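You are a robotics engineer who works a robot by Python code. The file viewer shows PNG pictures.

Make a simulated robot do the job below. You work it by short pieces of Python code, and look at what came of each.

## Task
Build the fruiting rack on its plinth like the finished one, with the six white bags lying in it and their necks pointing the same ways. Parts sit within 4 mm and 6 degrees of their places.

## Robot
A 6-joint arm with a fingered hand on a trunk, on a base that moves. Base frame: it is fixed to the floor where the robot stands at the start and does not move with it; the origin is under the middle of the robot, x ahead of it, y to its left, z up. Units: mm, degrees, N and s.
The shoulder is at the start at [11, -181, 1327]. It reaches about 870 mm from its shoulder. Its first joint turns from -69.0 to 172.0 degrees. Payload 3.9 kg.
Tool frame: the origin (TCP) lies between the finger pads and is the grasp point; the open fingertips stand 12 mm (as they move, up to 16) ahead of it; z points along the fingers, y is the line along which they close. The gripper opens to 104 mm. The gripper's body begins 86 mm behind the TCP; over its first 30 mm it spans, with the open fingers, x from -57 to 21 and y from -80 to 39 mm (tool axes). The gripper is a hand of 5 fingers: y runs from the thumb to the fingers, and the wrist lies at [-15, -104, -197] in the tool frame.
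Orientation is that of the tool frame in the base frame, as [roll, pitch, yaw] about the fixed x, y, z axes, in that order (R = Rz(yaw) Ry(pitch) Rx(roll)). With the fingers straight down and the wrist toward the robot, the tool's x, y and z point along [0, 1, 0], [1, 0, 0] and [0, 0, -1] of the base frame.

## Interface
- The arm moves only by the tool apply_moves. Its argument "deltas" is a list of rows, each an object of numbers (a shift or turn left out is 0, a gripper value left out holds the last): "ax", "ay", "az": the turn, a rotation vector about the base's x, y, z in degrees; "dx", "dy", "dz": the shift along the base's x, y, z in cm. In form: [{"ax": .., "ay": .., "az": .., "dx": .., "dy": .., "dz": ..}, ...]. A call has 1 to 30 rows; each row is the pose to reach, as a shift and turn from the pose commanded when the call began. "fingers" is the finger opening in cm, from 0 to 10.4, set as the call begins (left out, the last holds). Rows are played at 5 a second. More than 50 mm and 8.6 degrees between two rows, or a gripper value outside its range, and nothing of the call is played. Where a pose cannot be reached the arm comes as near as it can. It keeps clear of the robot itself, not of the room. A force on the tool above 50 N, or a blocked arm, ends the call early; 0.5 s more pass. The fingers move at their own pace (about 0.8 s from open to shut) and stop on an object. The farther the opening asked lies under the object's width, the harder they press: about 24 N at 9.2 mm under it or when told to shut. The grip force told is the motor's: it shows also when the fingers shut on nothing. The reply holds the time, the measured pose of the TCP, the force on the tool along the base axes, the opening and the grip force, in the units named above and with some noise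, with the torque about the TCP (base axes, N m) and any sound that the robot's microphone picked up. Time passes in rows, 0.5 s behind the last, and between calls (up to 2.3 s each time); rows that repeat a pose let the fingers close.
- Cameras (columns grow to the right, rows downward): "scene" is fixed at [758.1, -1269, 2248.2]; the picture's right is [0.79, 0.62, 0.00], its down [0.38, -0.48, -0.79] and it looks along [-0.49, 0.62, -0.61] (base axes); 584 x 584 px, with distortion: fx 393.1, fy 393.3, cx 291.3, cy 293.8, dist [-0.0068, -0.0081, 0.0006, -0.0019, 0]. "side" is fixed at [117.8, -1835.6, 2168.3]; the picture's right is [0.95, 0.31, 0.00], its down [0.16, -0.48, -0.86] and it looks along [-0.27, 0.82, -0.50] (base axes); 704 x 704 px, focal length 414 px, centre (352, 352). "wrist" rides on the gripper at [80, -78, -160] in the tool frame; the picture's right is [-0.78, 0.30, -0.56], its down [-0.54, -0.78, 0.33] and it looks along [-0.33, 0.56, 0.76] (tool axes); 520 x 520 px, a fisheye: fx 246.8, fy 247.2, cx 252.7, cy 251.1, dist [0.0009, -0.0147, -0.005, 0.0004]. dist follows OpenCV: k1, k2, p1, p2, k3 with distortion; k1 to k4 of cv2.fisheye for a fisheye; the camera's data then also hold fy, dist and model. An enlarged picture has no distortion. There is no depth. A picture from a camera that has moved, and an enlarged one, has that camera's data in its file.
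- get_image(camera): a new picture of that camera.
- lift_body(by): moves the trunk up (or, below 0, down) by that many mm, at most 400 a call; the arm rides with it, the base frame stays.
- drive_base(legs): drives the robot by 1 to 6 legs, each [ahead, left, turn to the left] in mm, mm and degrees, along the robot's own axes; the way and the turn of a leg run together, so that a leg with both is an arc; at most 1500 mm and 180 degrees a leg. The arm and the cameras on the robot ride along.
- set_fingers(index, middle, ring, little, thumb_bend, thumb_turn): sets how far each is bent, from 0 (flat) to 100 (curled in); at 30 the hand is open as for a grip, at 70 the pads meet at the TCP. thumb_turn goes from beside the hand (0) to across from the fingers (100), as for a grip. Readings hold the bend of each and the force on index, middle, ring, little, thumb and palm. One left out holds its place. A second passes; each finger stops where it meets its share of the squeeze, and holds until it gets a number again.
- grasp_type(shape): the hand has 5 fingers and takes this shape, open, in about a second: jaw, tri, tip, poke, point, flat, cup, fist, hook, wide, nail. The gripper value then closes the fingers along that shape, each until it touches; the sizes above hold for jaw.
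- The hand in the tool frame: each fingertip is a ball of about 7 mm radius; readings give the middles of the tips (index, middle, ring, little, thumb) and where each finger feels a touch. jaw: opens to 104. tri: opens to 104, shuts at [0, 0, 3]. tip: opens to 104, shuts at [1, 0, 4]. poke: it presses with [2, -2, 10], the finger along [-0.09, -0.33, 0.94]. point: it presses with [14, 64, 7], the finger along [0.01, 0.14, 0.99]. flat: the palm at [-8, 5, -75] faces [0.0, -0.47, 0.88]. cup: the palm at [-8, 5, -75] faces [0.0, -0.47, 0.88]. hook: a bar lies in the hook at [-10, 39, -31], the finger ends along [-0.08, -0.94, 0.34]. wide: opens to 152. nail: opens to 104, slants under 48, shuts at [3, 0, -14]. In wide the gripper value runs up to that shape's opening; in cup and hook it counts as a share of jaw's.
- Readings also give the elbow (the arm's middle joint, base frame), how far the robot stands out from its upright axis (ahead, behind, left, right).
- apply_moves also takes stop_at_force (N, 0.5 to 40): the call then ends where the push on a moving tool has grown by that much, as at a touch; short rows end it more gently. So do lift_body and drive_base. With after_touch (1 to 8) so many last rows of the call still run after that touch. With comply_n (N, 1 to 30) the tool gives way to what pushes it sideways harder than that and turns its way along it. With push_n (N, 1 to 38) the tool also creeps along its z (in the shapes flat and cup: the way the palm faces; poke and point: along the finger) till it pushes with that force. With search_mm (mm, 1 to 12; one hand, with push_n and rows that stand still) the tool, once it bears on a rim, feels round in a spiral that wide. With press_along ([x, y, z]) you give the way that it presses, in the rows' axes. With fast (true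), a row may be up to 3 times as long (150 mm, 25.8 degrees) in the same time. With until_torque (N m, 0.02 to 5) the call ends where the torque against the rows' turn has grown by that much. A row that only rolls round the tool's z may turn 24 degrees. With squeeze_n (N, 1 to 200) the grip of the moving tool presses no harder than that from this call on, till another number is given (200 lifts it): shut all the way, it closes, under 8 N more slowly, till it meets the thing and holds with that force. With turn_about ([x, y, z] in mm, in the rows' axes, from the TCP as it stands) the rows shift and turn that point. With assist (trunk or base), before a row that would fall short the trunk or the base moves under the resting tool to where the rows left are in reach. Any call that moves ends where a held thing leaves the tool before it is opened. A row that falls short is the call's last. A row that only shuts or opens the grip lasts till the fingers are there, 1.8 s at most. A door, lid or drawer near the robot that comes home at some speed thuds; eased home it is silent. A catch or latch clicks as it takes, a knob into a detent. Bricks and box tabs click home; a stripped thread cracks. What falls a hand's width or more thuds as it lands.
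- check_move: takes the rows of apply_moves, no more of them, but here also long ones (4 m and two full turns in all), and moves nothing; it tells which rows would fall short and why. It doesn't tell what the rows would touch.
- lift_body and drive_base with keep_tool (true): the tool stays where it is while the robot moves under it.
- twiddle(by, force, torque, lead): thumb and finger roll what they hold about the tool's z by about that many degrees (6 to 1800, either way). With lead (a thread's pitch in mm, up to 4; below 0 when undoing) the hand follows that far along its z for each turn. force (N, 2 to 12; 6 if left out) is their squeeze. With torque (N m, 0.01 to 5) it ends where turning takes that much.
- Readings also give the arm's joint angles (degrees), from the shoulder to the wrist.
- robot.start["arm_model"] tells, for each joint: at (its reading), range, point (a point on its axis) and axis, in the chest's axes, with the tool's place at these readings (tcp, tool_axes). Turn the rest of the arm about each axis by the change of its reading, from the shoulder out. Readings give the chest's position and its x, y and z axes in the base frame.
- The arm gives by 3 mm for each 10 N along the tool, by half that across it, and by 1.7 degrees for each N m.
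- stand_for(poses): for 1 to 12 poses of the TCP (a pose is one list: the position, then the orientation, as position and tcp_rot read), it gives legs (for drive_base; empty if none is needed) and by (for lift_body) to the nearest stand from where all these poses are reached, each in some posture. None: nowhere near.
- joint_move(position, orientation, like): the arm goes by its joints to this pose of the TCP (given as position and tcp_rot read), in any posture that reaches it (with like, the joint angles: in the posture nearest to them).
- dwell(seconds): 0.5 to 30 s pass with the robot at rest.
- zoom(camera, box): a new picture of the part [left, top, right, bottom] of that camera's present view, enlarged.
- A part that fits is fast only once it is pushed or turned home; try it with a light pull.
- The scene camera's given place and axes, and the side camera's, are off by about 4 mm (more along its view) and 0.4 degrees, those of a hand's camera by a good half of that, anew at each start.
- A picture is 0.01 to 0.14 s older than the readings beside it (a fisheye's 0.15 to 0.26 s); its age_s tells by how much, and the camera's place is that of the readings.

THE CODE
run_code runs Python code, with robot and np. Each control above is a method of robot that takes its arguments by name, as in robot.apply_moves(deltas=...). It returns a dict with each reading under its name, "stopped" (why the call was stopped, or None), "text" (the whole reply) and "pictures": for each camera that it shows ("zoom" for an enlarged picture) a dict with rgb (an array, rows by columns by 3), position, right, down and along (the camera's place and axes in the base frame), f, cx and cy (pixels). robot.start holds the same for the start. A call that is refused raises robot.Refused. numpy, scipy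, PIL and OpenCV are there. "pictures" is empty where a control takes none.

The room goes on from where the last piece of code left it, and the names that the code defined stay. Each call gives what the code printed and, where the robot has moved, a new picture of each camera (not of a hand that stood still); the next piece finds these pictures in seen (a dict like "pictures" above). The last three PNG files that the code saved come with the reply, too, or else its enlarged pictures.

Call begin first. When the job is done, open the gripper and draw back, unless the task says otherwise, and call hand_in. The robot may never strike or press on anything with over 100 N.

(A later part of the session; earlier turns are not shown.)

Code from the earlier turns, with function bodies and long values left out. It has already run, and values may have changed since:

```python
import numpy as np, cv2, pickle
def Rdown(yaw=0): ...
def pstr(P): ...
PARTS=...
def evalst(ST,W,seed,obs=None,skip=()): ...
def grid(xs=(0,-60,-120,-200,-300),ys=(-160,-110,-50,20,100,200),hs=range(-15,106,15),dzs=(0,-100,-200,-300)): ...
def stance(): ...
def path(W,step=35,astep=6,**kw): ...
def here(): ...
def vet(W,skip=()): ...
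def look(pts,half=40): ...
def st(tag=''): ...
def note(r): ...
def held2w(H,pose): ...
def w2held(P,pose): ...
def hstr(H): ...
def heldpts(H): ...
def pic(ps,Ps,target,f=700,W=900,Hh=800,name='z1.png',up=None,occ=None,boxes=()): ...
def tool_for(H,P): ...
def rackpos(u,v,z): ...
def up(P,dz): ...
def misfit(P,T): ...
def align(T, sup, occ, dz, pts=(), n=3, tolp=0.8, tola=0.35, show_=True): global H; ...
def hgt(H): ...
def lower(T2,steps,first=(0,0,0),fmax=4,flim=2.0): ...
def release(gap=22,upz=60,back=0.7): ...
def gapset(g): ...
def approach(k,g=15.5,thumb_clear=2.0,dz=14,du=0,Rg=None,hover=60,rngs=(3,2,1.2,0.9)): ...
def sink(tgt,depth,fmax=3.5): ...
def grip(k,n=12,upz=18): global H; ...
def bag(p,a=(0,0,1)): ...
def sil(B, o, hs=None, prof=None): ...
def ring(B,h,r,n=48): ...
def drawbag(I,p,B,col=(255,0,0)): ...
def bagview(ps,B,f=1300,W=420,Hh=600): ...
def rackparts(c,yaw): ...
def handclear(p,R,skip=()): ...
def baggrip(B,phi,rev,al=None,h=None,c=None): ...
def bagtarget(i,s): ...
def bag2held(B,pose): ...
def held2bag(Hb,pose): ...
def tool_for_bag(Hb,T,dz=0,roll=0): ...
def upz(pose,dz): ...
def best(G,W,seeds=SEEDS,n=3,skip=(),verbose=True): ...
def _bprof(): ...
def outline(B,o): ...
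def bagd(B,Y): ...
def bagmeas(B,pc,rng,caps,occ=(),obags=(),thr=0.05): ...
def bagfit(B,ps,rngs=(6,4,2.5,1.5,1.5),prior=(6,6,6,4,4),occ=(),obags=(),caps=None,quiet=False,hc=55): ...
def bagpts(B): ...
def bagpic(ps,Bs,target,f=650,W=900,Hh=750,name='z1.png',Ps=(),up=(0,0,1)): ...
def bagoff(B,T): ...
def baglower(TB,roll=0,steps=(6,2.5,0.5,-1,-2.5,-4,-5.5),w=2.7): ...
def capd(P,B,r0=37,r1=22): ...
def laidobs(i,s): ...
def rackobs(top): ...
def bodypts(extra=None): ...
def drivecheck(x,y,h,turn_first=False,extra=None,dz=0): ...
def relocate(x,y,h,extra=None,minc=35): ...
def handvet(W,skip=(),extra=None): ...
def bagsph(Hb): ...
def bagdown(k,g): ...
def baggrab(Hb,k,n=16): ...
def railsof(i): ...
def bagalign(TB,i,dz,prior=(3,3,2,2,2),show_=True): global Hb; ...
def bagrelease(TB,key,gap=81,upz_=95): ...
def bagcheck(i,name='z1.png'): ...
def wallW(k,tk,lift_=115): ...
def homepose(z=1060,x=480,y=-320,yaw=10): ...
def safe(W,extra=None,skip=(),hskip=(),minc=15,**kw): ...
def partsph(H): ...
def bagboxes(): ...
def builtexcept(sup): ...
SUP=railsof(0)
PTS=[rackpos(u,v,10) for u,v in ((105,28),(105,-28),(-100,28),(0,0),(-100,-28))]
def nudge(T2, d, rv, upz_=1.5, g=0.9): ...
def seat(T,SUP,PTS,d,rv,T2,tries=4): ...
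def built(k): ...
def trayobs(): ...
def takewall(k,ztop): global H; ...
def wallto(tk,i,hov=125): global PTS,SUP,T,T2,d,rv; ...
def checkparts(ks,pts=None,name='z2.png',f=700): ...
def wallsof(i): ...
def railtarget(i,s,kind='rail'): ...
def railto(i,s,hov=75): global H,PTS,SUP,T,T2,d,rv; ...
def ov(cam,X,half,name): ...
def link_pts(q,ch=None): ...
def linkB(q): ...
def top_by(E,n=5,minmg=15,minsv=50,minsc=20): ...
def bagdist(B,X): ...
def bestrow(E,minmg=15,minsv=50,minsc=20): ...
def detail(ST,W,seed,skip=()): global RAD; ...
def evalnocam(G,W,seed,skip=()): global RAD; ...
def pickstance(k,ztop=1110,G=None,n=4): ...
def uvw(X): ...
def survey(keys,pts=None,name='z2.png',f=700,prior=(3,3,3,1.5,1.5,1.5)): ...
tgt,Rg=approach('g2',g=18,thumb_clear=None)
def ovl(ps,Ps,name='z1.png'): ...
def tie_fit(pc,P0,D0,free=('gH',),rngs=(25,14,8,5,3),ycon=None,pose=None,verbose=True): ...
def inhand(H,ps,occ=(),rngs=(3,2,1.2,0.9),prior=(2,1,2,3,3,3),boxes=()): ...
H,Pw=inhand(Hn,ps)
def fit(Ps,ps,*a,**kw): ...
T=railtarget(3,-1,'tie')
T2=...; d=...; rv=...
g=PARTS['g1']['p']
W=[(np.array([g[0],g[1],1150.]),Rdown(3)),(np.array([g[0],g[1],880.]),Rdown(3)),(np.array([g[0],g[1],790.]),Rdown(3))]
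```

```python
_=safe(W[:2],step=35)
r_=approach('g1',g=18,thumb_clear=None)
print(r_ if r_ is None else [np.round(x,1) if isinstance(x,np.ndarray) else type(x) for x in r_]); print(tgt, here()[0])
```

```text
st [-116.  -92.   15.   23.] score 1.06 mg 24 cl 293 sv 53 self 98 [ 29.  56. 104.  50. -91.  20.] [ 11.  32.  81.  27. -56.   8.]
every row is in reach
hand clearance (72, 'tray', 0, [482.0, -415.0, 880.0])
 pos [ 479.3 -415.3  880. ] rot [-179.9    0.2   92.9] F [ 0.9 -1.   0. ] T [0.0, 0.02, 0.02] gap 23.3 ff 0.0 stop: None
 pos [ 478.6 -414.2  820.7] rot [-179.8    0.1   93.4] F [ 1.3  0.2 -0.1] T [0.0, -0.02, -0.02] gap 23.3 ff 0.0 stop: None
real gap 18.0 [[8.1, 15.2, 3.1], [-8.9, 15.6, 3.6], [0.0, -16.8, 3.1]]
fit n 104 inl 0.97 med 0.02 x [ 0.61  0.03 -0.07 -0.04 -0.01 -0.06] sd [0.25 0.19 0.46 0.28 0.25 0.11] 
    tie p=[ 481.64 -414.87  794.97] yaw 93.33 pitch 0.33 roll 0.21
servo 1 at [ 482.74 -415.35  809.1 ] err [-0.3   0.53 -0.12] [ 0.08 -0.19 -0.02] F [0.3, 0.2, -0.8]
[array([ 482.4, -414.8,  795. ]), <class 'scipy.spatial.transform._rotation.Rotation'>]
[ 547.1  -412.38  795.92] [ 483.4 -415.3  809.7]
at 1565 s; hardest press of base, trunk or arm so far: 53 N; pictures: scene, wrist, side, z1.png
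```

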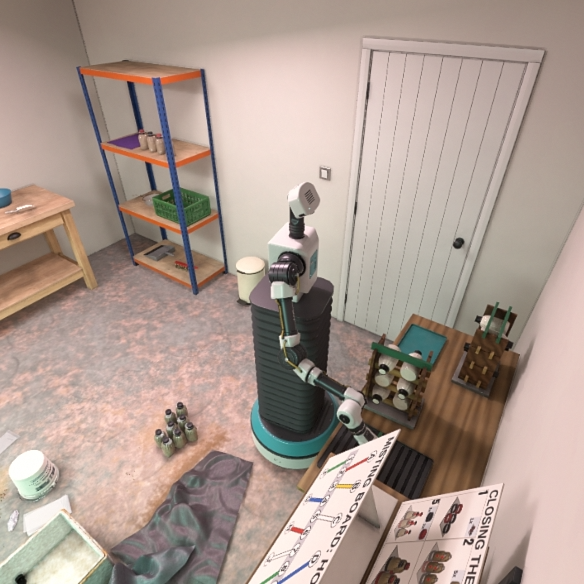

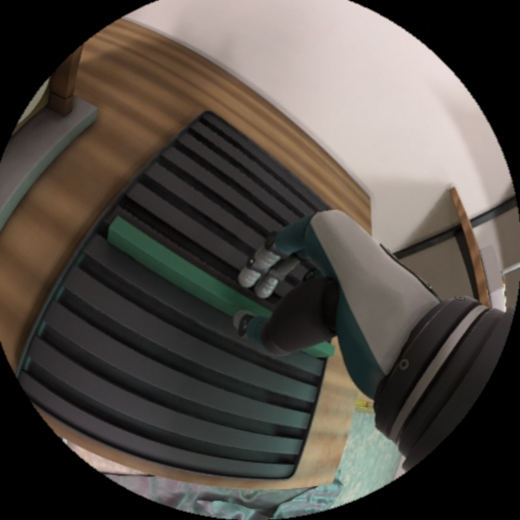

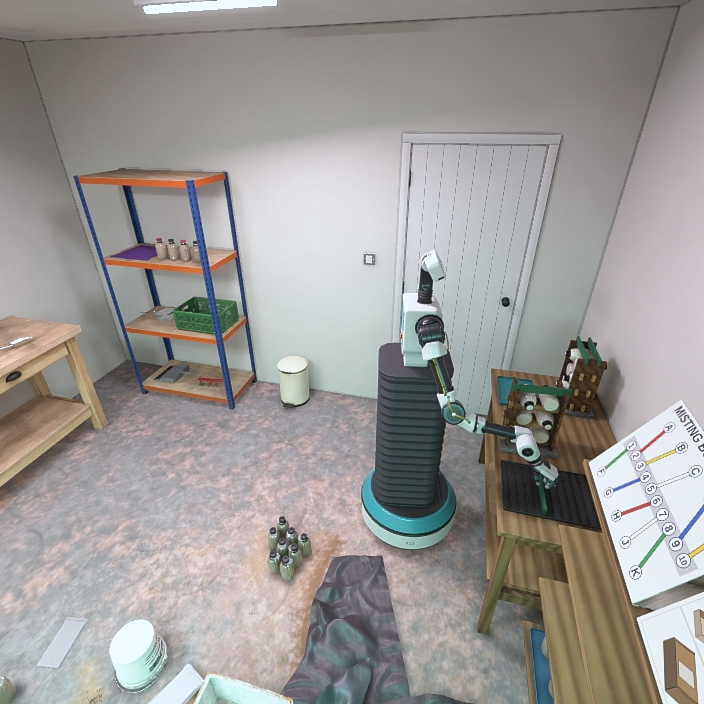

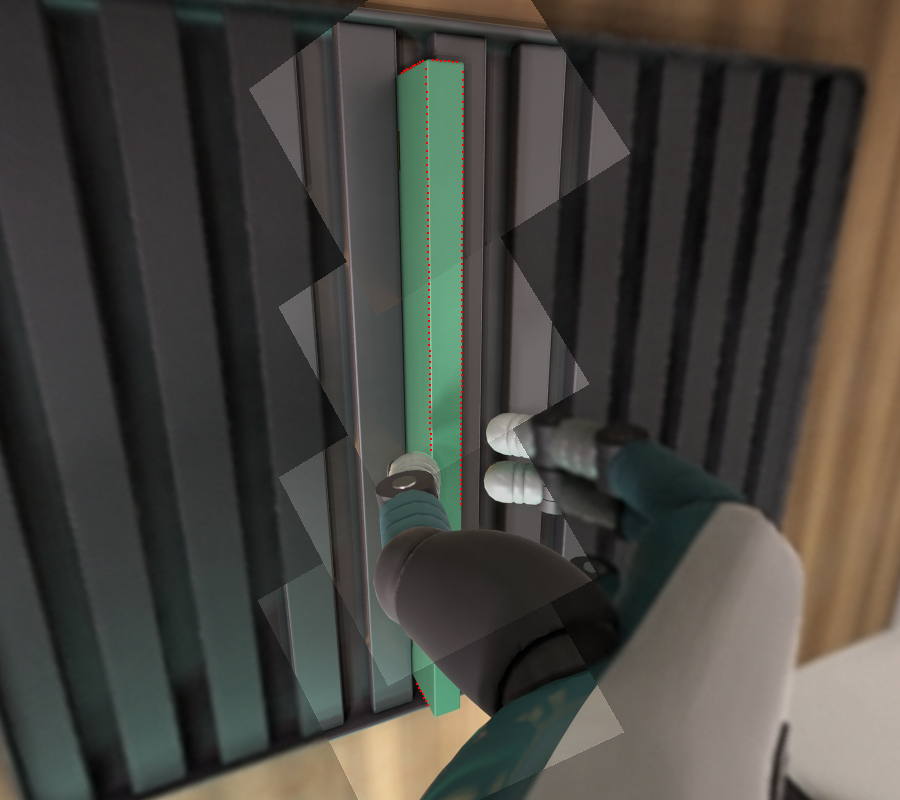

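```python
tgt,Rg=r_
a=sink(tgt,6.5); print('sink',a)
assert a
b=grip('g1',13); print('grip',b)
assert b
path([upz(here(),30)],step=8,stop_at_force=4)
H,Pw=inhand(H,look(heldpts(H),40))
_=safe([upz(here(),40),(np.array([482,-415,1200.]),here()[1])],extra=partsph(H),step=25,minc=5)
H,Pw=inhand(H,look(heldpts(H),40))
T=railtarget(3,1,'tie'); tp=tool_for(H,T)
G=grid(xs=(-60,-90,-120,-150,-180),ys=(-110,-90,-70,-45,-20,10),hs=(27,31,35,39,43),dzs=(22,))
Wb=[upz(tp,90),upz(tp,20),tp]
E=evalst(G,Wb,[20.8,60.6,0,108.3,95.3,-90.6,-37.5])
top_by(E,8,15,25,20)
```

```text
sink [0.74 0.98 5.06] F [ 0.03  0.46 -0.26] [0.0, 0.1, 0.1, 0.0, 0.0, 0.0] 
sink [ 0.26 -0.47 -1.13] F [ 0.49 -0.08  0.  ] [0.0, 0.0, 0.1, 0.0, 0.0, 0.0] 
sink [ 0.9   0.24 -6.76] F [-0.22  0.35  0.14] [0.0, 0.1, 0.0, 0.1, 0.0, 0.0] 
sink True
shut p [ 483.27 -414.69  788.01] F [0.11 0.11 0.06] T [0.03, -0.01, -0.01] ff [5.6, 6.0, 0.1, 0.1, 11.7, 0.0] gap 8.4 tips [[8.2, 9.7, 4.8], [-7.8, 11.0, 3.2], [0.0, -12.2, 2.7]] 
touch ['touch: [[7.0, 4.4, 3.3], [-7.8, 5.0, 2.6], -, -, [0.0, -6.8, 2.6]]']
 p [ 482.57 -415.25  792.82] F [ 0.19  0.03 -0.27] T [0.01, 0.0, 0.0] ff [5.4, 6.0, 0.0, 0.0, 11.7, 0.0] gap 8.4 tips [[8.2, 9.7, 4.8], [-7.8, 11.0, 3.2], [0.0, -12.2, 2.7]] 
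 p [ 482.95 -415.55  806.1 ] F [ 0.02 -0.11 -0.57] T [-0.04, 0.02, 0.02] ff [5.7, 6.1, 0.0, 0.0, 11.7, 0.1] gap 8.4 tips [[8.2, 9.7, 4.8], [-7.8, 11.0, 3.2], [0.0, -12.2, 2.7]] 
grip True
 pos [ 482.7 -414.9  836. ] rot [-179.8    0.1   93.4] F [-0.5  0.5  0.8] T [-0.03, 0.02, 0.01] gap 8.4 ff 12.9 stop: None
3 155 [49, 55, 32, 19] med 0.1 {} held p=[-1.87 -0.85 -8.94] rot(u,v,w)=[ 1.05 -0.24  0.5 ]
    tie p=[ 481.79 -416.86  845.15] yaw 93.89 pitch -0.21 roll 1.25
st [-116.  -92.   15.   21.] score 1.17 mg 17 cl 276 sv 58 self 88 [ 13.  29.  72.  26. -50.   4.] [ 33.  52. 105.  45. -98.  20.]
every row is in reach
hand clearance (9, 'tray', 'held', [483.0, -415.0, 836.0])
 pos [ 484.2 -418.2 1203. ] rot [-179.8    0.    93.4] F [ 0.   0.6 -0.8] T [-0.01, 0.03, 0.0] gap 8.4 ff 12.7 stop: None
3 120 [44, 32, 24, 20] med 0.09 {} held p=[-1.18 -0.72 -8.24] rot(u,v,w)=[ 1.24 -0.14  0.61]
    tie p=[ 483.37 -418.89 1210.76] yaw 94.16 pitch -0.05 roll 1.44
   [-150.  -90.   43.   22.] mg 31 cl 235 sv 36 self 175 [  9.  71. 108.  98. -73. -37.]
   [-120.  -70.   39.   22.] mg 30 cl 232 sv 37 self 175 [  9.  70. 113.  97. -74. -35.]
   [-180.  -45.   43.   22.] mg 34 cl 249 sv 26 self 175 [  6.  78.  99. 107. -71. -48.]
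   [-120.  -20.   35.   22.] mg 29 cl 227 sv 37 self 175 [  9.  71. 111. 101. -76. -42.]
   [-90.  10.  31.  22.] mg 29 cl 234 sv 29 self 175 [  6.  75. 115. 104. -72. -43.]
   [-120. -110.   43.   22.] mg 28 cl 245 sv 31 self 175 [  7.  72. 115.  95. -70. -31.]
   [-180.   10.   39.   22.] mg 28 cl 229 sv 31 self 175 [  9.  76.  96. 108. -76. -53.]
   [-150.  -45.   39.   22.] mg 27 cl 222 sv 41 self 175 [ 12.  70. 106.  99. -77. -42.]
at 1583 s; hardest press of base, trunk or arm so far: 53 N; pictures: scene, wrist, side, 3871_zoom.png, 3872_zoom.png, 3873_zoom.png
```

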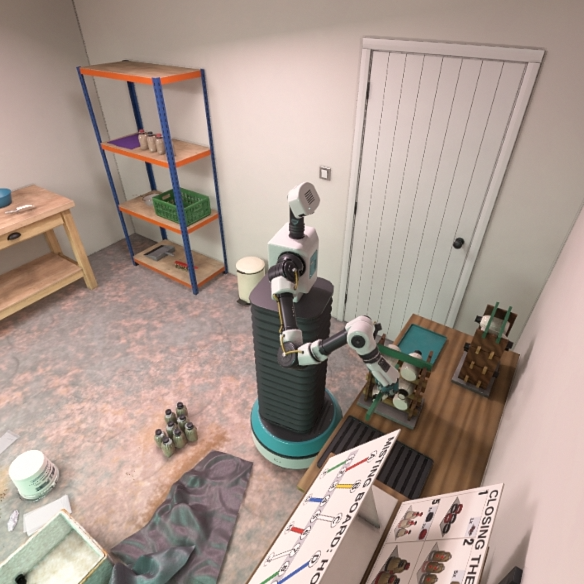

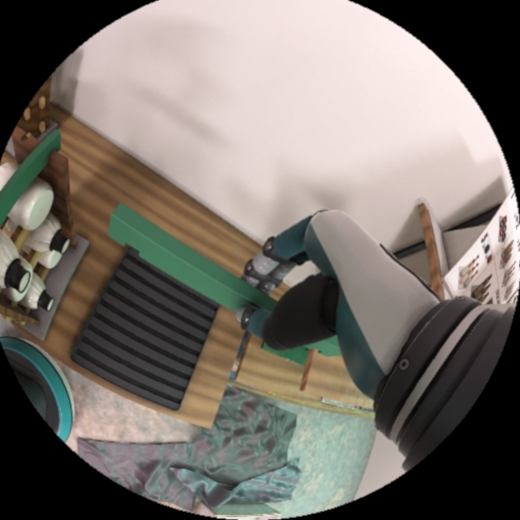

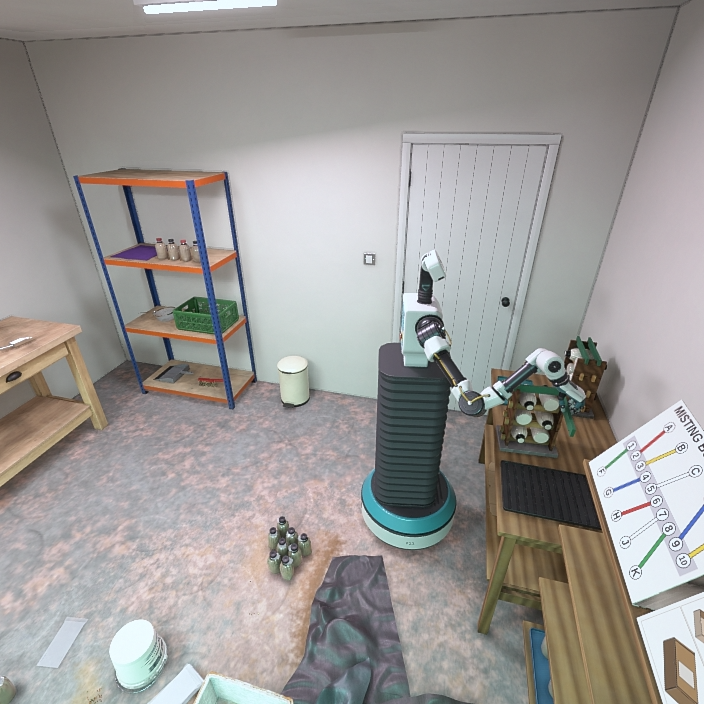

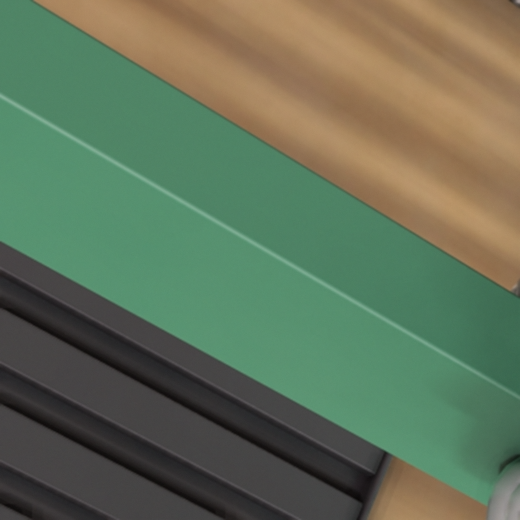

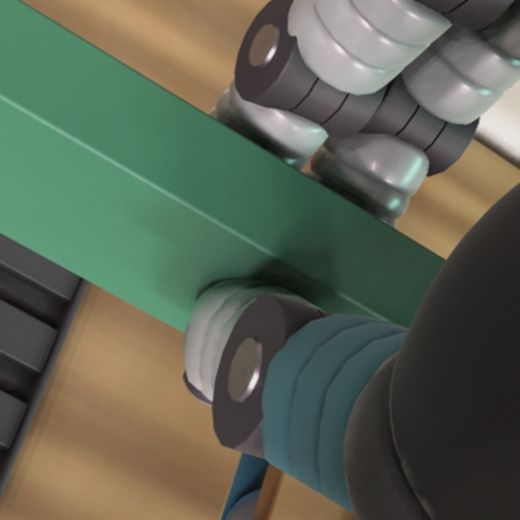

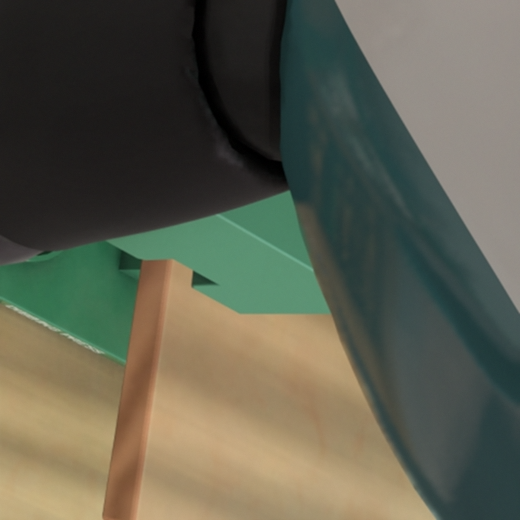

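```python
relocate(-150,-45,39,extra=partsph(H))
H,Pw=inhand(H,look(heldpts(H),40))
T=railtarget(3,1,'tie'); tp=tool_for(H,T)
vet([upz(tp,90),upz(tp,20),tp]); handvet([upz(tp,90)],extra=partsph(H)); handvet([upz(tp,90),tp],skip=('W2a','W2b'),extra=partsph(H))
print(handclear(tp[0],tp[1]))
```

```text
drive clearance (63, 'Ta') True tool ends at [ 531.09  -96.32 1202.7 ]
drive [-149.6, -45.5, 39.5] pos [ 531.2  -91.6 1201.8] rot [-179.9    0.2  117.7] F [-0.3 -0.6 -0.8] T [0.01, -0.01, -0.04] gap 8.2 ff 13.2 stop: None
3 164 [64, 53, 27, 20] med 0.16 {} held p=[-0.86 -0.17 -7.9 ] rot(u,v,w)=[ 1.28 -0.29  1.07]
    tie p=[ 531.07  -91.36 1209.59] yaw 118.76 pitch -0.15 roll 1.29
st [-150.  -46.   40.   23.] score 0.50 mg 18 cl 113 sv 25 self 164 [ 33.  52. 105.  45. -97.  20.] [  9.  73. 106. 101. -74. -42.]
every row is in reach
hand clearance (56, 'Ta', 'held', [471.0, -87.0, 1196.0])
hand clearance (3, 'laid2-1', 'held', [426.0, -84.0, 1102.0])
[(16, 'Ta', 1), (32, 'laid2-1', 7), (33, 'laid2+1', 10), (68, 'W2b', 15), (77, 'R2b', 0), (77, 'W2a', 7), (83, 'R2a', 0), (122, 'laid1-1', 7), (123, 'laid1+1', 10), (126, 'W1a', 7), (127, 'W1b', 10), (173, 'R1b', 0), (176, 'R1a', 0), (209, 'W0a', 7), (209, 'W0b', 10), (216, 'laid0-1', 7), (217, 'laid0+1', 10), (268, 'rack', 0), (278, 'model', 19), (331, 'table', 0), (346, 'tray', 0), (377, 'wall', 5), (411, 'teal', 11), (508, 'shelf', 5)]
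at 1586 s; hardest press of base, trunk or arm so far: 53 N; pictures: scene, wrist, side, 3879_zoom.png, 3880_zoom.png, 3881_zoom.png
```

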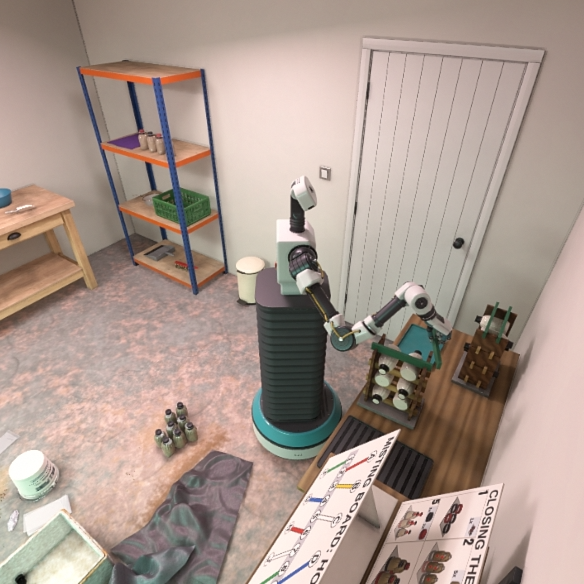

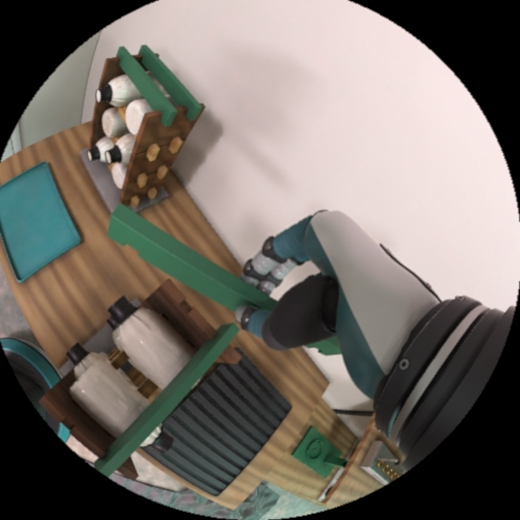

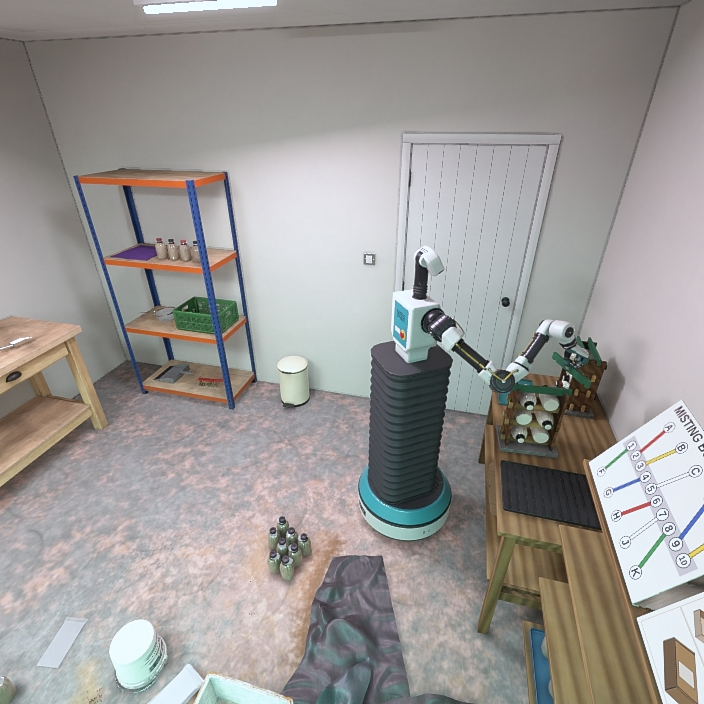

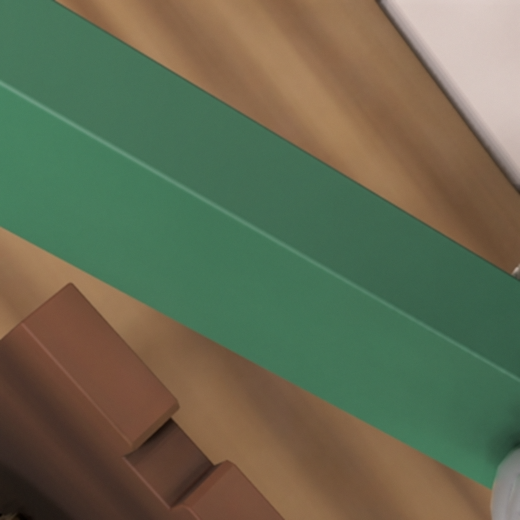

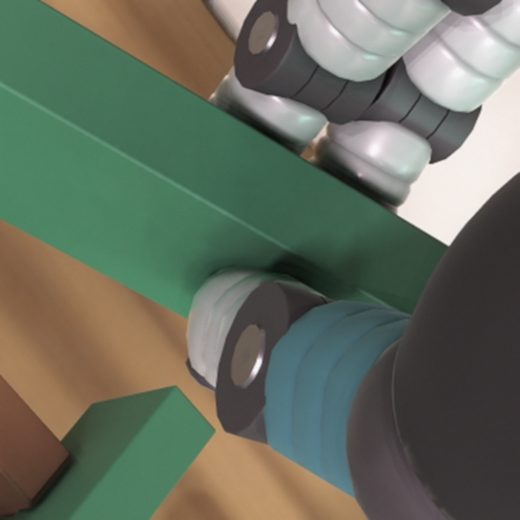

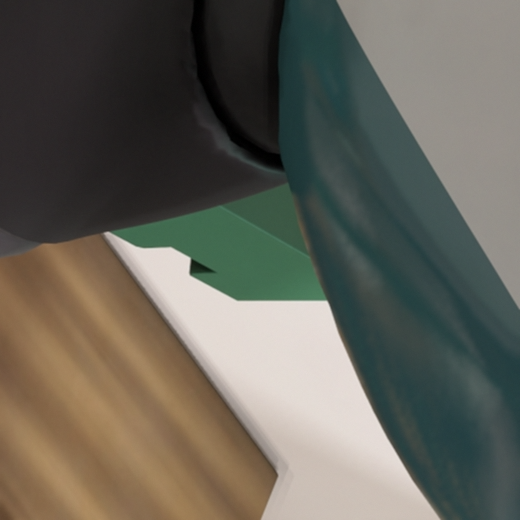

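```python
HOLDTIE=True
railto(3,1,hov=85)
for k in range(3):
    if np.hypot(d[0],d[1])<1.3 and abs(rv[2])<0.5 and abs(rv[1])<0.7: break
    d,rv,T2=align(T,SUP,builtexcept(SUP),19,pts=PTS,n=4,show_=True)
print(d,rv)
```

```text
st [-150.  -46.   40.   23.] score 0.49 mg 18 cl 113 sv 25 self 164 [ 33.  52. 105.  45. -97.  20.] [ 21.  75. 106. 106. -83. -36.]
every row is in reach
hand clearance (52, 'Ta', 'held', [463.0, -86.0, 1192.0])
 pos [ 424.7  -82.2 1185.5] rot [ 178.8    0.2 -173.3] F [-0.4  0.   0.3] T [-0.01, -0.01, -0.02] gap 8.2 ff 13.0 stop: None
3 125 [58, 31, 16, 20] med 0.11 {} held p=[-1.23 -0.25 -8.39] rot(u,v,w)=[ 1.23 -0.22  0.33]
0 held p=[-1.33 -0.35 -8.23] rot(u,v,w)=[ 1.24 -0.2   0.35] | support moved [-1.27 -0.44 -0.45] | off (along,across,up) [-0.93 -2.   84.69] rot [ 0.03 -0.03 -0.77]
3 164 [55, 55, 32, 22] med 0.04 {} held p=[-1.57 -0.75 -8.79] rot(u,v,w)=[ 1.03 -0.22  0.15]
1 held p=[-1.39 -0.56 -8.48] rot(u,v,w)=[ 1.   -0.22  0.17] | support moved [-1.1  -0.02 -0.06] | off (along,across,up) [-0.52  1.04 34.03] rot [-0.32 -0.11 -0.43]
3 165 [54, 56, 32, 23] med 0.06 {} held p=[-1.59 -0.69 -8.72] rot(u,v,w)=[ 1.09 -0.22  0.16]
0 held p=[-1.4  -0.5  -8.39] rot(u,v,w)=[ 1.06 -0.22  0.18] | support moved [-1.04  0.03 -0.18] | off (along,across,up) [-0.47  1.05 34.1 ] rot [-0.27 -0.11 -0.43]
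3 148 [47, 54, 34, 13] med 0.04 {} held p=[-1.81 -0.49 -8.14] rot(u,v,w)=[ 1.11 -0.22  0.13]
1 held p=[-1.37 -0.49 -8.37] rot(u,v,w)=[ 1.12 -0.2   0.16] | support moved [-0.79 -1.26 -0.26] | off (along,across,up) [-0.   -0.53 20.05] rot [ 0.12 -0.03  0.04]
[-0.   -0.53 20.05] [ 0.12 -0.03  0.04]
at 1597 s; hardest press of base, trunk or arm so far: 53 N; pictures: scene, wrist, side, z1.png
```

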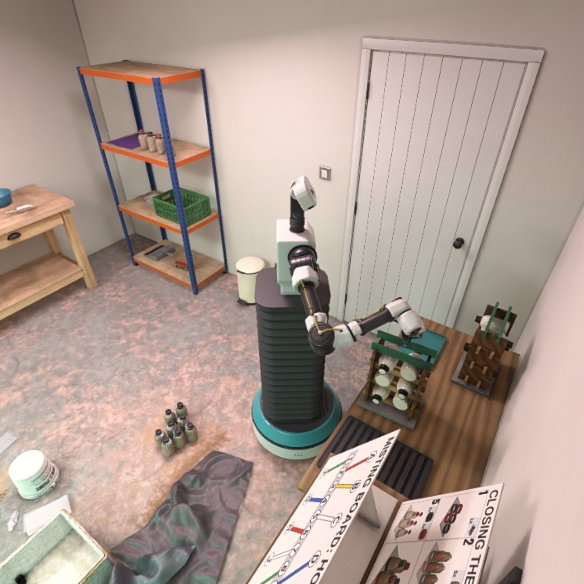

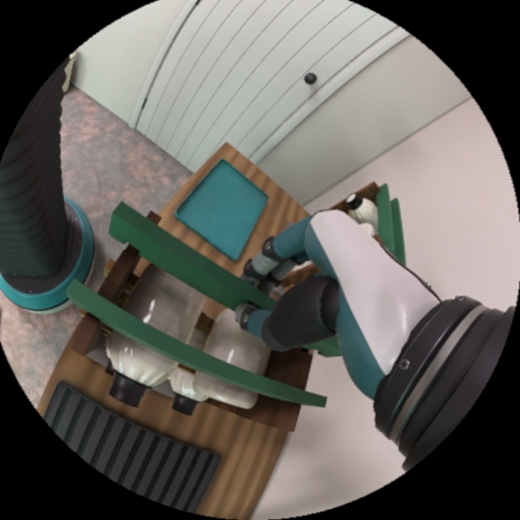

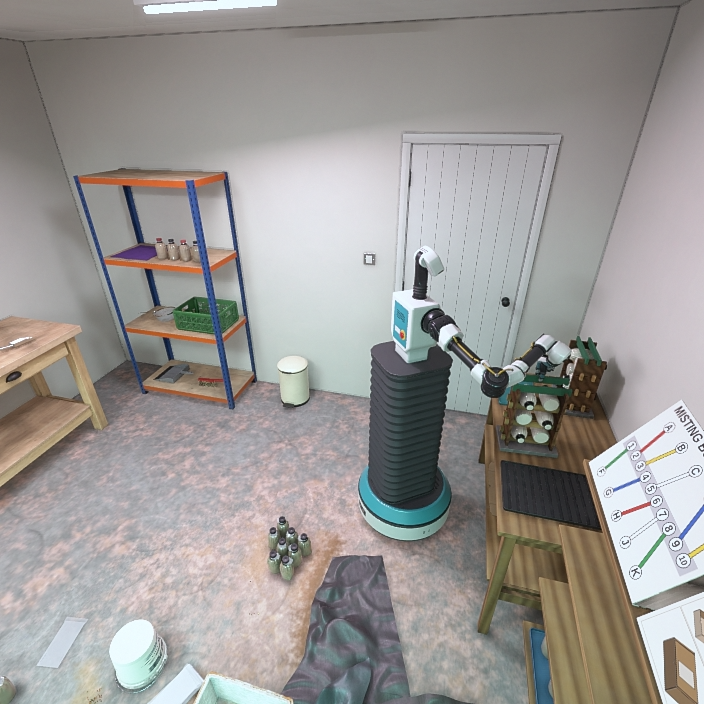

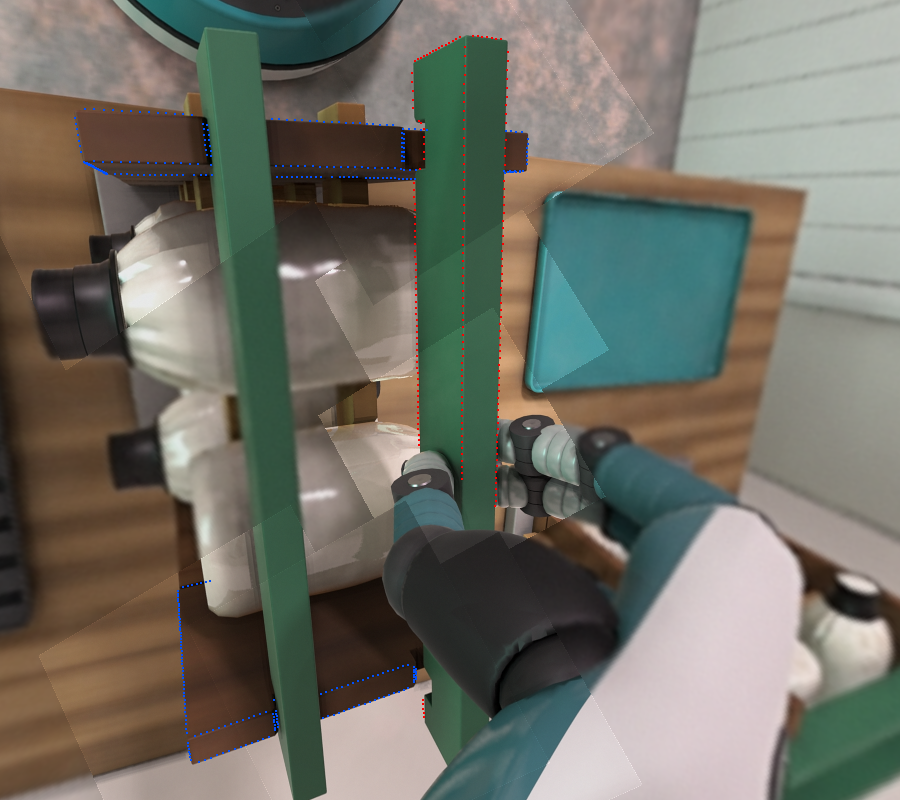

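```python
ok,d,rv,T2=seat(T,SUP,PTS,d,rv,T2)
print(ok,d,rv)
```

```text
off [ 0.19 -1.43 16.43] F [-0.01 -0.13 -0.21] T [-0.03, 0.01, 0.01] [5.5, 5.6, 11.1] 
off [ 0.71  0.54 13.34] F [ 0.11  0.05 -0.78] T [-0.03, 0.04, -0.01] [5.5, 5.6, 11.2] 
off [ 0.65 -0.17  8.13] F [ 0.26  0.23 -0.41] T [0.0, -0.03, 0.04] [5.6, 5.6, 11.2] 
off [ 0.37 -0.1   4.87] F [ 0.16 -0.36 -0.24] T [0.02, -0.03, 0.02] [5.7, 5.8, 11.5] 
off [-0.56 -1.61  1.68] F [ 0.03 -0.22 -0.17] T [-0.02, 0.01, 0.0] [5.6, 5.9, 11.7] 
off [ 0.1  -1.68  1.16] F [-0.19 -0.21 -0.37] T [0.02, 0.0, 0.04] [5.6, 6.0, 11.6] 
off [-0.2  -1.62  0.89] F [-0.08  0.06  0.71] T [0.0, 0.0, -0.01] [5.7, 6.1, 11.8] 
 pos [ 423.3  -84.4 1101.8] rot [ 179.     0.2 -172.3] F [0.  0.4 1.4] T [0.03, 0.03, 0.03] gap 7.9 ff 12.9 stop: stopped in row 3: the force on the tool changed by as much as was asked; the commanded pose now lies on the row's line, as far along as the tool got
off [ 0.21 -1.07  0.55] F [0.  0.4 1.4] T [0.03, 0.03, 0.03] [6.0, 6.5, 11.9] stopped in row 3: the force on the tool changed by as much as was asked; the commanded pose now lies on the row's line, as far along as the tool got
3 82 [35, 30, 16, 1] med 0.05 {} held p=[-2.09 -0.35 -8.32] rot(u,v,w)=[ 1.   -0.22  0.07]
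0 held p=[-1.78 -0.52 -8.43] rot(u,v,w)=[ 1.   -0.27  0.09] | support moved [-1.16 -0.38  0.12] | off (along,across,up) [-0.37 -0.19  0.19] rot [0.   0.02 0.  ]
SEATED
True [-0.37 -0.19  0.19] [0.   0.02 0.  ]
at 1610 s; hardest press of base, trunk or arm so far: 53 N; pictures: scene, wrist, side, z1.png
```

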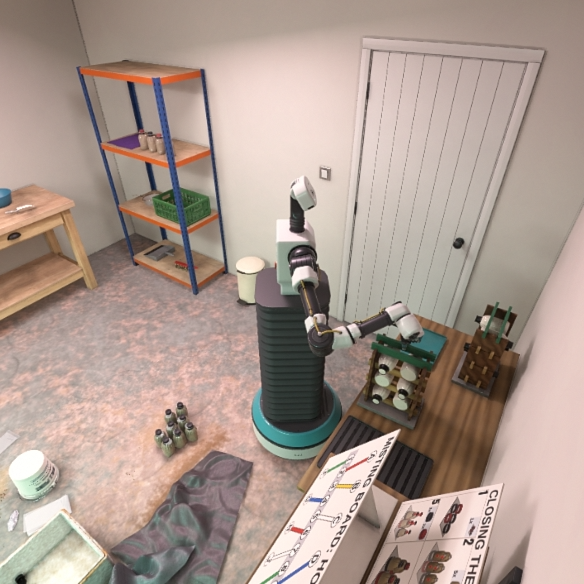

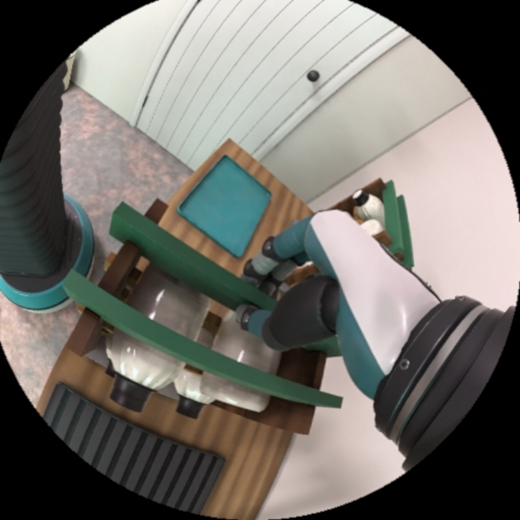

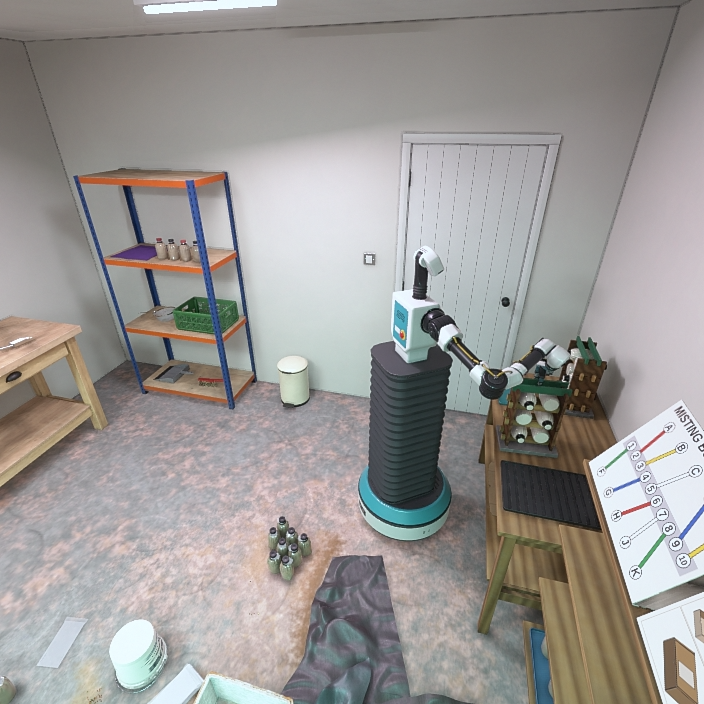

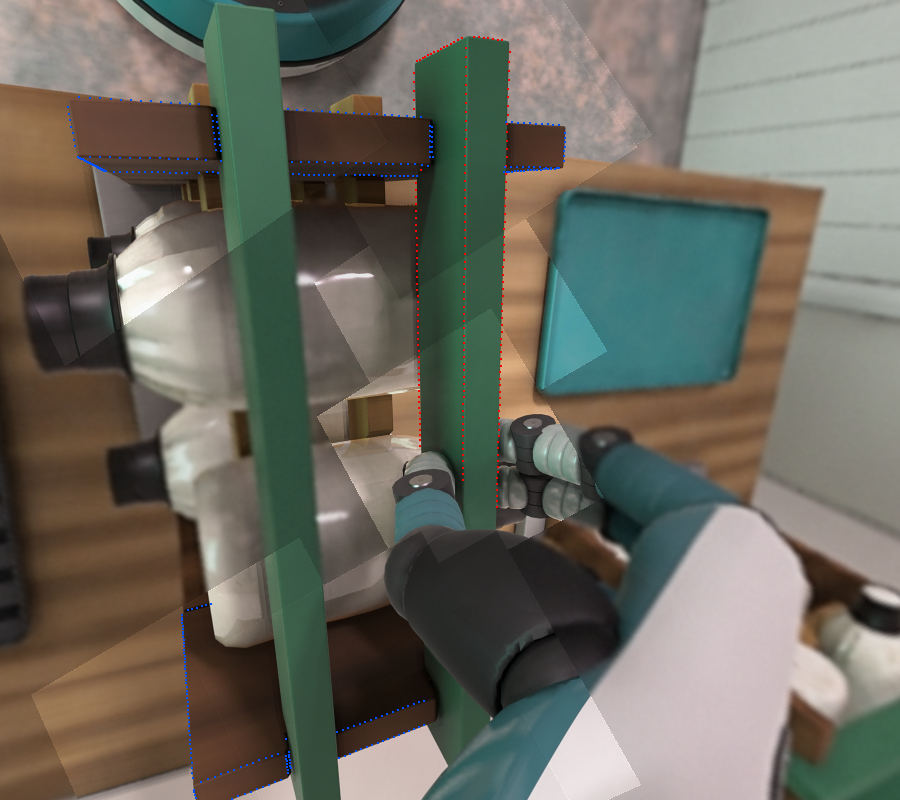

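```python
release(20,95); built('Tb'); HOLDTIE=False
print(here()[0])
_=safe([(np.array([560,-110,1197.]),Rdown(25))],step=35)
survey(['plinth','Ta','Tb','W2a','W2b','W1a','W1b','R2a','R2b'])
```

```text
open p [ 423.3   -84.12 1102.08] F [-0.14 -0.02  0.06] T [0.02, 0.01, 0.02] ff [0.0, 0.0, 0.0, 0.0, 0.0, 0.0] gap 19.9 tips [[9.2, 17.5, 4.8], [-9.1, 16.6, 3.8], [-0.3, -18.2, 2.9]] 
[ 423.2  -83.7 1197.7]
st [-150.  -46.   40.   22.] score 0.60 mg 20 cl 108 sv 30 self 165 [ 24.  74. 106. 105. -86. -35.] [ 36.  51.  97.  43. -95.  17.]
every row is in reach
hand clearance (76, 'Ta', 0, [542.0, -106.0, 1197.0])
 pos [ 561.6 -109.8 1196.3] rot [-179.8   -0.1  115. ] F [-0.5 -1.4  0. ] T [0.03, 0.0, -0.01] gap 19.9 ff 0.1 stop: None
plinth  du,dv,dz [ 1.2 -0.4  0.6] rot [-1.2  1.3  0. ] n 81 inl 0.90
Ta      du,dv,dz [ 1.9 -1.9 -5.8] rot [0.2 0.2 0.1] n 199 inl 0.99
Tb      du,dv,dz [-0.3  0.2 -0.3] rot [-1.8 -0.7  0. ] n 183 inl 0.86
W2a     du,dv,dz [-0.3  0.2  0. ] rot [-0.2 -0.1 -0.1] n 12 inl 1.00
W2b     du,dv,dz [ 0.1 -0.2 -0.2] rot [0.4 0.2 0.2] n 132 inl 0.91
W1a     du,dv,dz [-1.2 -0.1 -0.4] rot [ 0.3 -0.5 -0.4] n 7 inl 1.00
W1b     du,dv,dz [ 0.  -0.5 -0.1] rot [-0.2  0.5 -0. ] n 22 inl 1.00
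R2a     du,dv,dz [-0.6 -0.3 -1.4] rot [-0.7  0.1 -0. ] n 34 inl 0.94
R2b     du,dv,dz [-0.  -0.3  0. ] rot [-1.3 -0.  -0.8] n 20 inl 1.00
at 1620 s; hardest press of base, trunk or arm so far: 53 N; pictures: scene, wrist, side, z2.png
```

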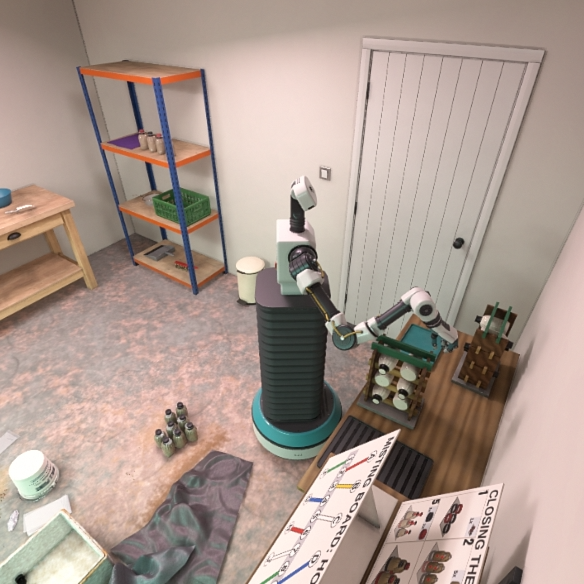

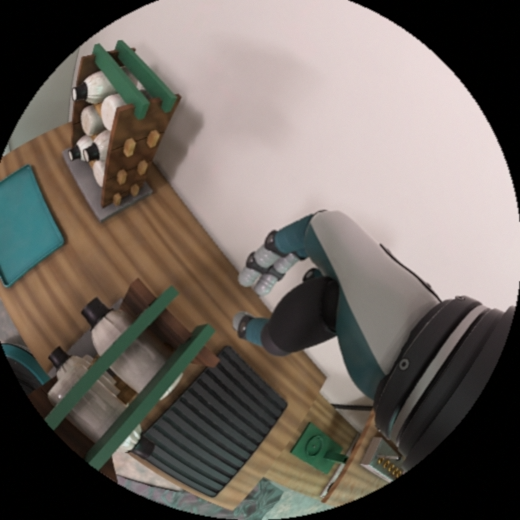

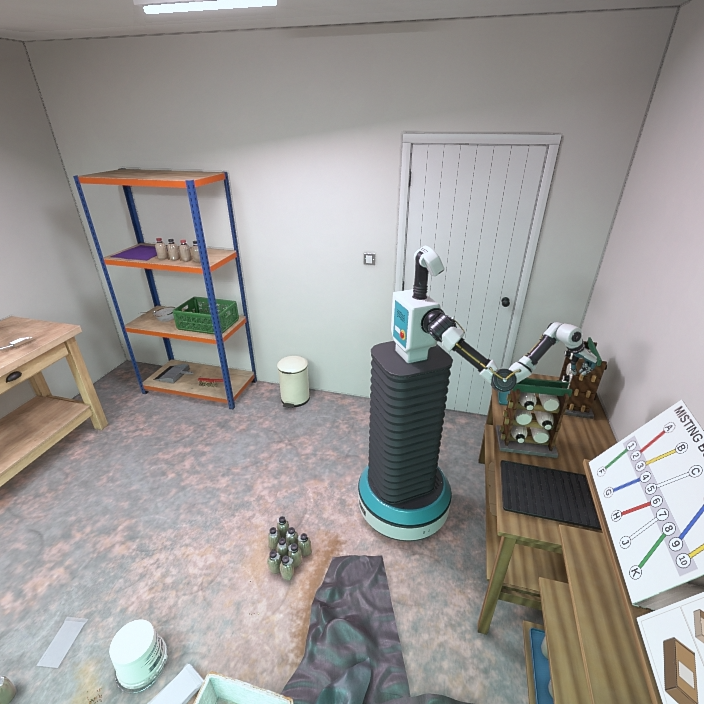

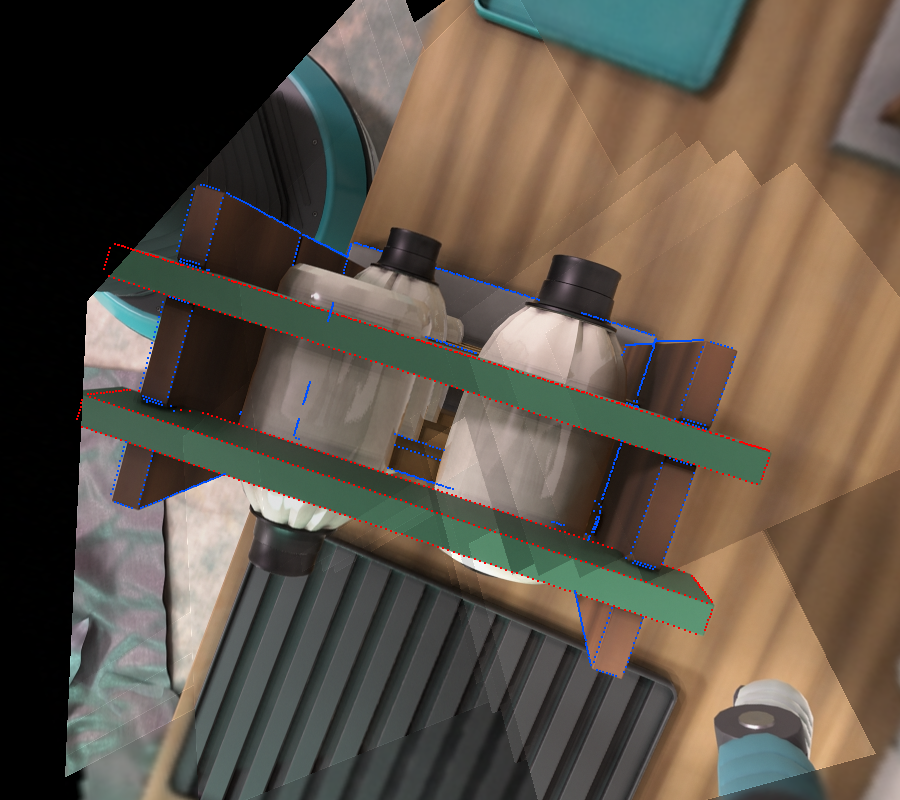

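```python
def rackviewpts(): 
    return [rackpos(u,v,z) for u,v,z in ((-100,-30,290),(-100,30,290),(100,-30,290),(100,30,290),(0,-30,280),(0,30,280))]
print(rackpos(0,0,0), rackpos(-100,-30,290))
VIEWS=[]
_=safe([(np.array([505,-130,1197.]),Rdown(25))],step=35)
VIEWS.append(look(rackviewpts(),50))
_=safe([(np.array([500,-20,1197.]),Rdown(45))],step=35)
VIEWS.append(look(rackviewpts(),50))
_=safe([(np.array([520,-260,1197.]),Rdown(20))],step=35)
VIEWS.append(look(rackviewpts(),50))
print([len(v) for v in VIEWS])
```

```text
[ 430.2 -111.9  803.7] [ 335.1  -154.98 1093.7 ]
none
every row is in reach
hand clearance (75, 'Ta', 0, [562.0, -109.0, 1196.0])
Traceback (most recent call last):
  File "code212", line 5, in <module>
    _=safe([(np.array([505,-130,1197.]),Rdown(25))],step=35)
RuntimeError: not safe
at 1620 s; hardest press of base, trunk or arm so far: 53 N; pictures: scene, wrist, side
```

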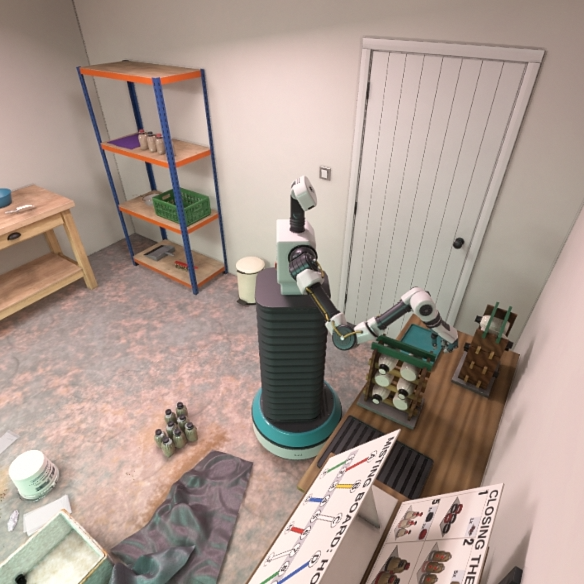

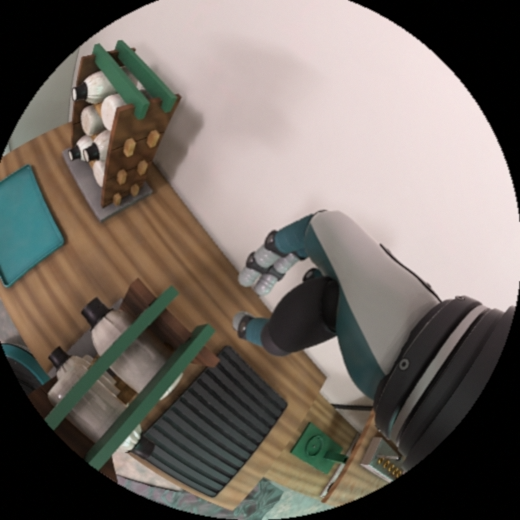

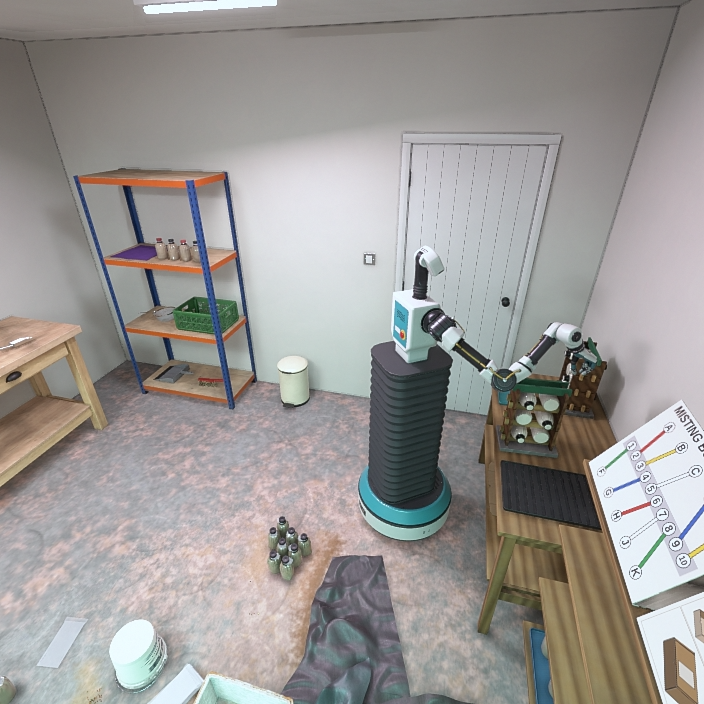

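```python
VIEWS=[look(rackviewpts(),50)]
def tryview(p,R,pts=None,half=50,store=None):
    try:
        safe([(np.array(p,float),R)],step=35)
    except RuntimeError as e:
        print('skip',p); return None
    v=look(pts if pts is not None else rackviewpts(),half)
    (VIEWS if store is None else store).append(v); return v
_=tryview([540,-10,1197],Rdown(50))
_=tryview([520,-140,1190],Rdown(55))
_=tryview([560,-290,1190],Rdown(25))
print([len(v) for v in VIEWS])
```

```text
st [-150.  -46.   40.   22.] score 0.91 mg 14 cl 42 sv 65 self 148 [ 37.  50.  97.  42. -95.  16.] [  46.   36.   92.   43. -101.   -6.]
every row is in reach
hand clearance (75, 'Ta', 0, [562.0, -109.0, 1196.0])
 pos [ 539.3  -11.2 1197.3] rot [179.7   0.2 140. ] F [ 0.  -0.1 -0.6] T [0.01, 0.01, 0.01] gap 19.9 ff 0.1 stop: None
st [-150.  -46.   40.   23.] score 0.34 mg 14 cl 43 sv 17 self 148 [  46.   36.   93.   43. -101.   -5.] [ 14.  82. 100.  88. -68.  -5.]
every row is in reach
hand clearance (69, 'Ta', 10, [520.0, -140.0, 1190.0])
 pos [ 518.8 -139.8 1189. ] rot [-179.9    0.   145. ] F [ 0.8 -0.3  0.2] T [-0.01, 0.03, -0.03] gap 19.9 ff 0.1 stop: None
none
would fall short: row 1, 2, 3, 4 (row 1: the arm can't take that pose from this posture; short by 22.0 mm and 4.0 degrees; the last pose is in reach with the trunk moved by -150.0 mm; with assist the robot looks for a place from which the rows are in reach)
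hand clearance (69, 'Ta', 10, [519.0, -140.0, 1189.0])
skip [560, -290, 1190]
[7, 7, 7]
at 1625 s; hardest press of base, trunk or arm so far: 53 N; pictures: scene, wrist, side, 4017_zoom.png, 4018_zoom.png, 4019_zoom.png
```

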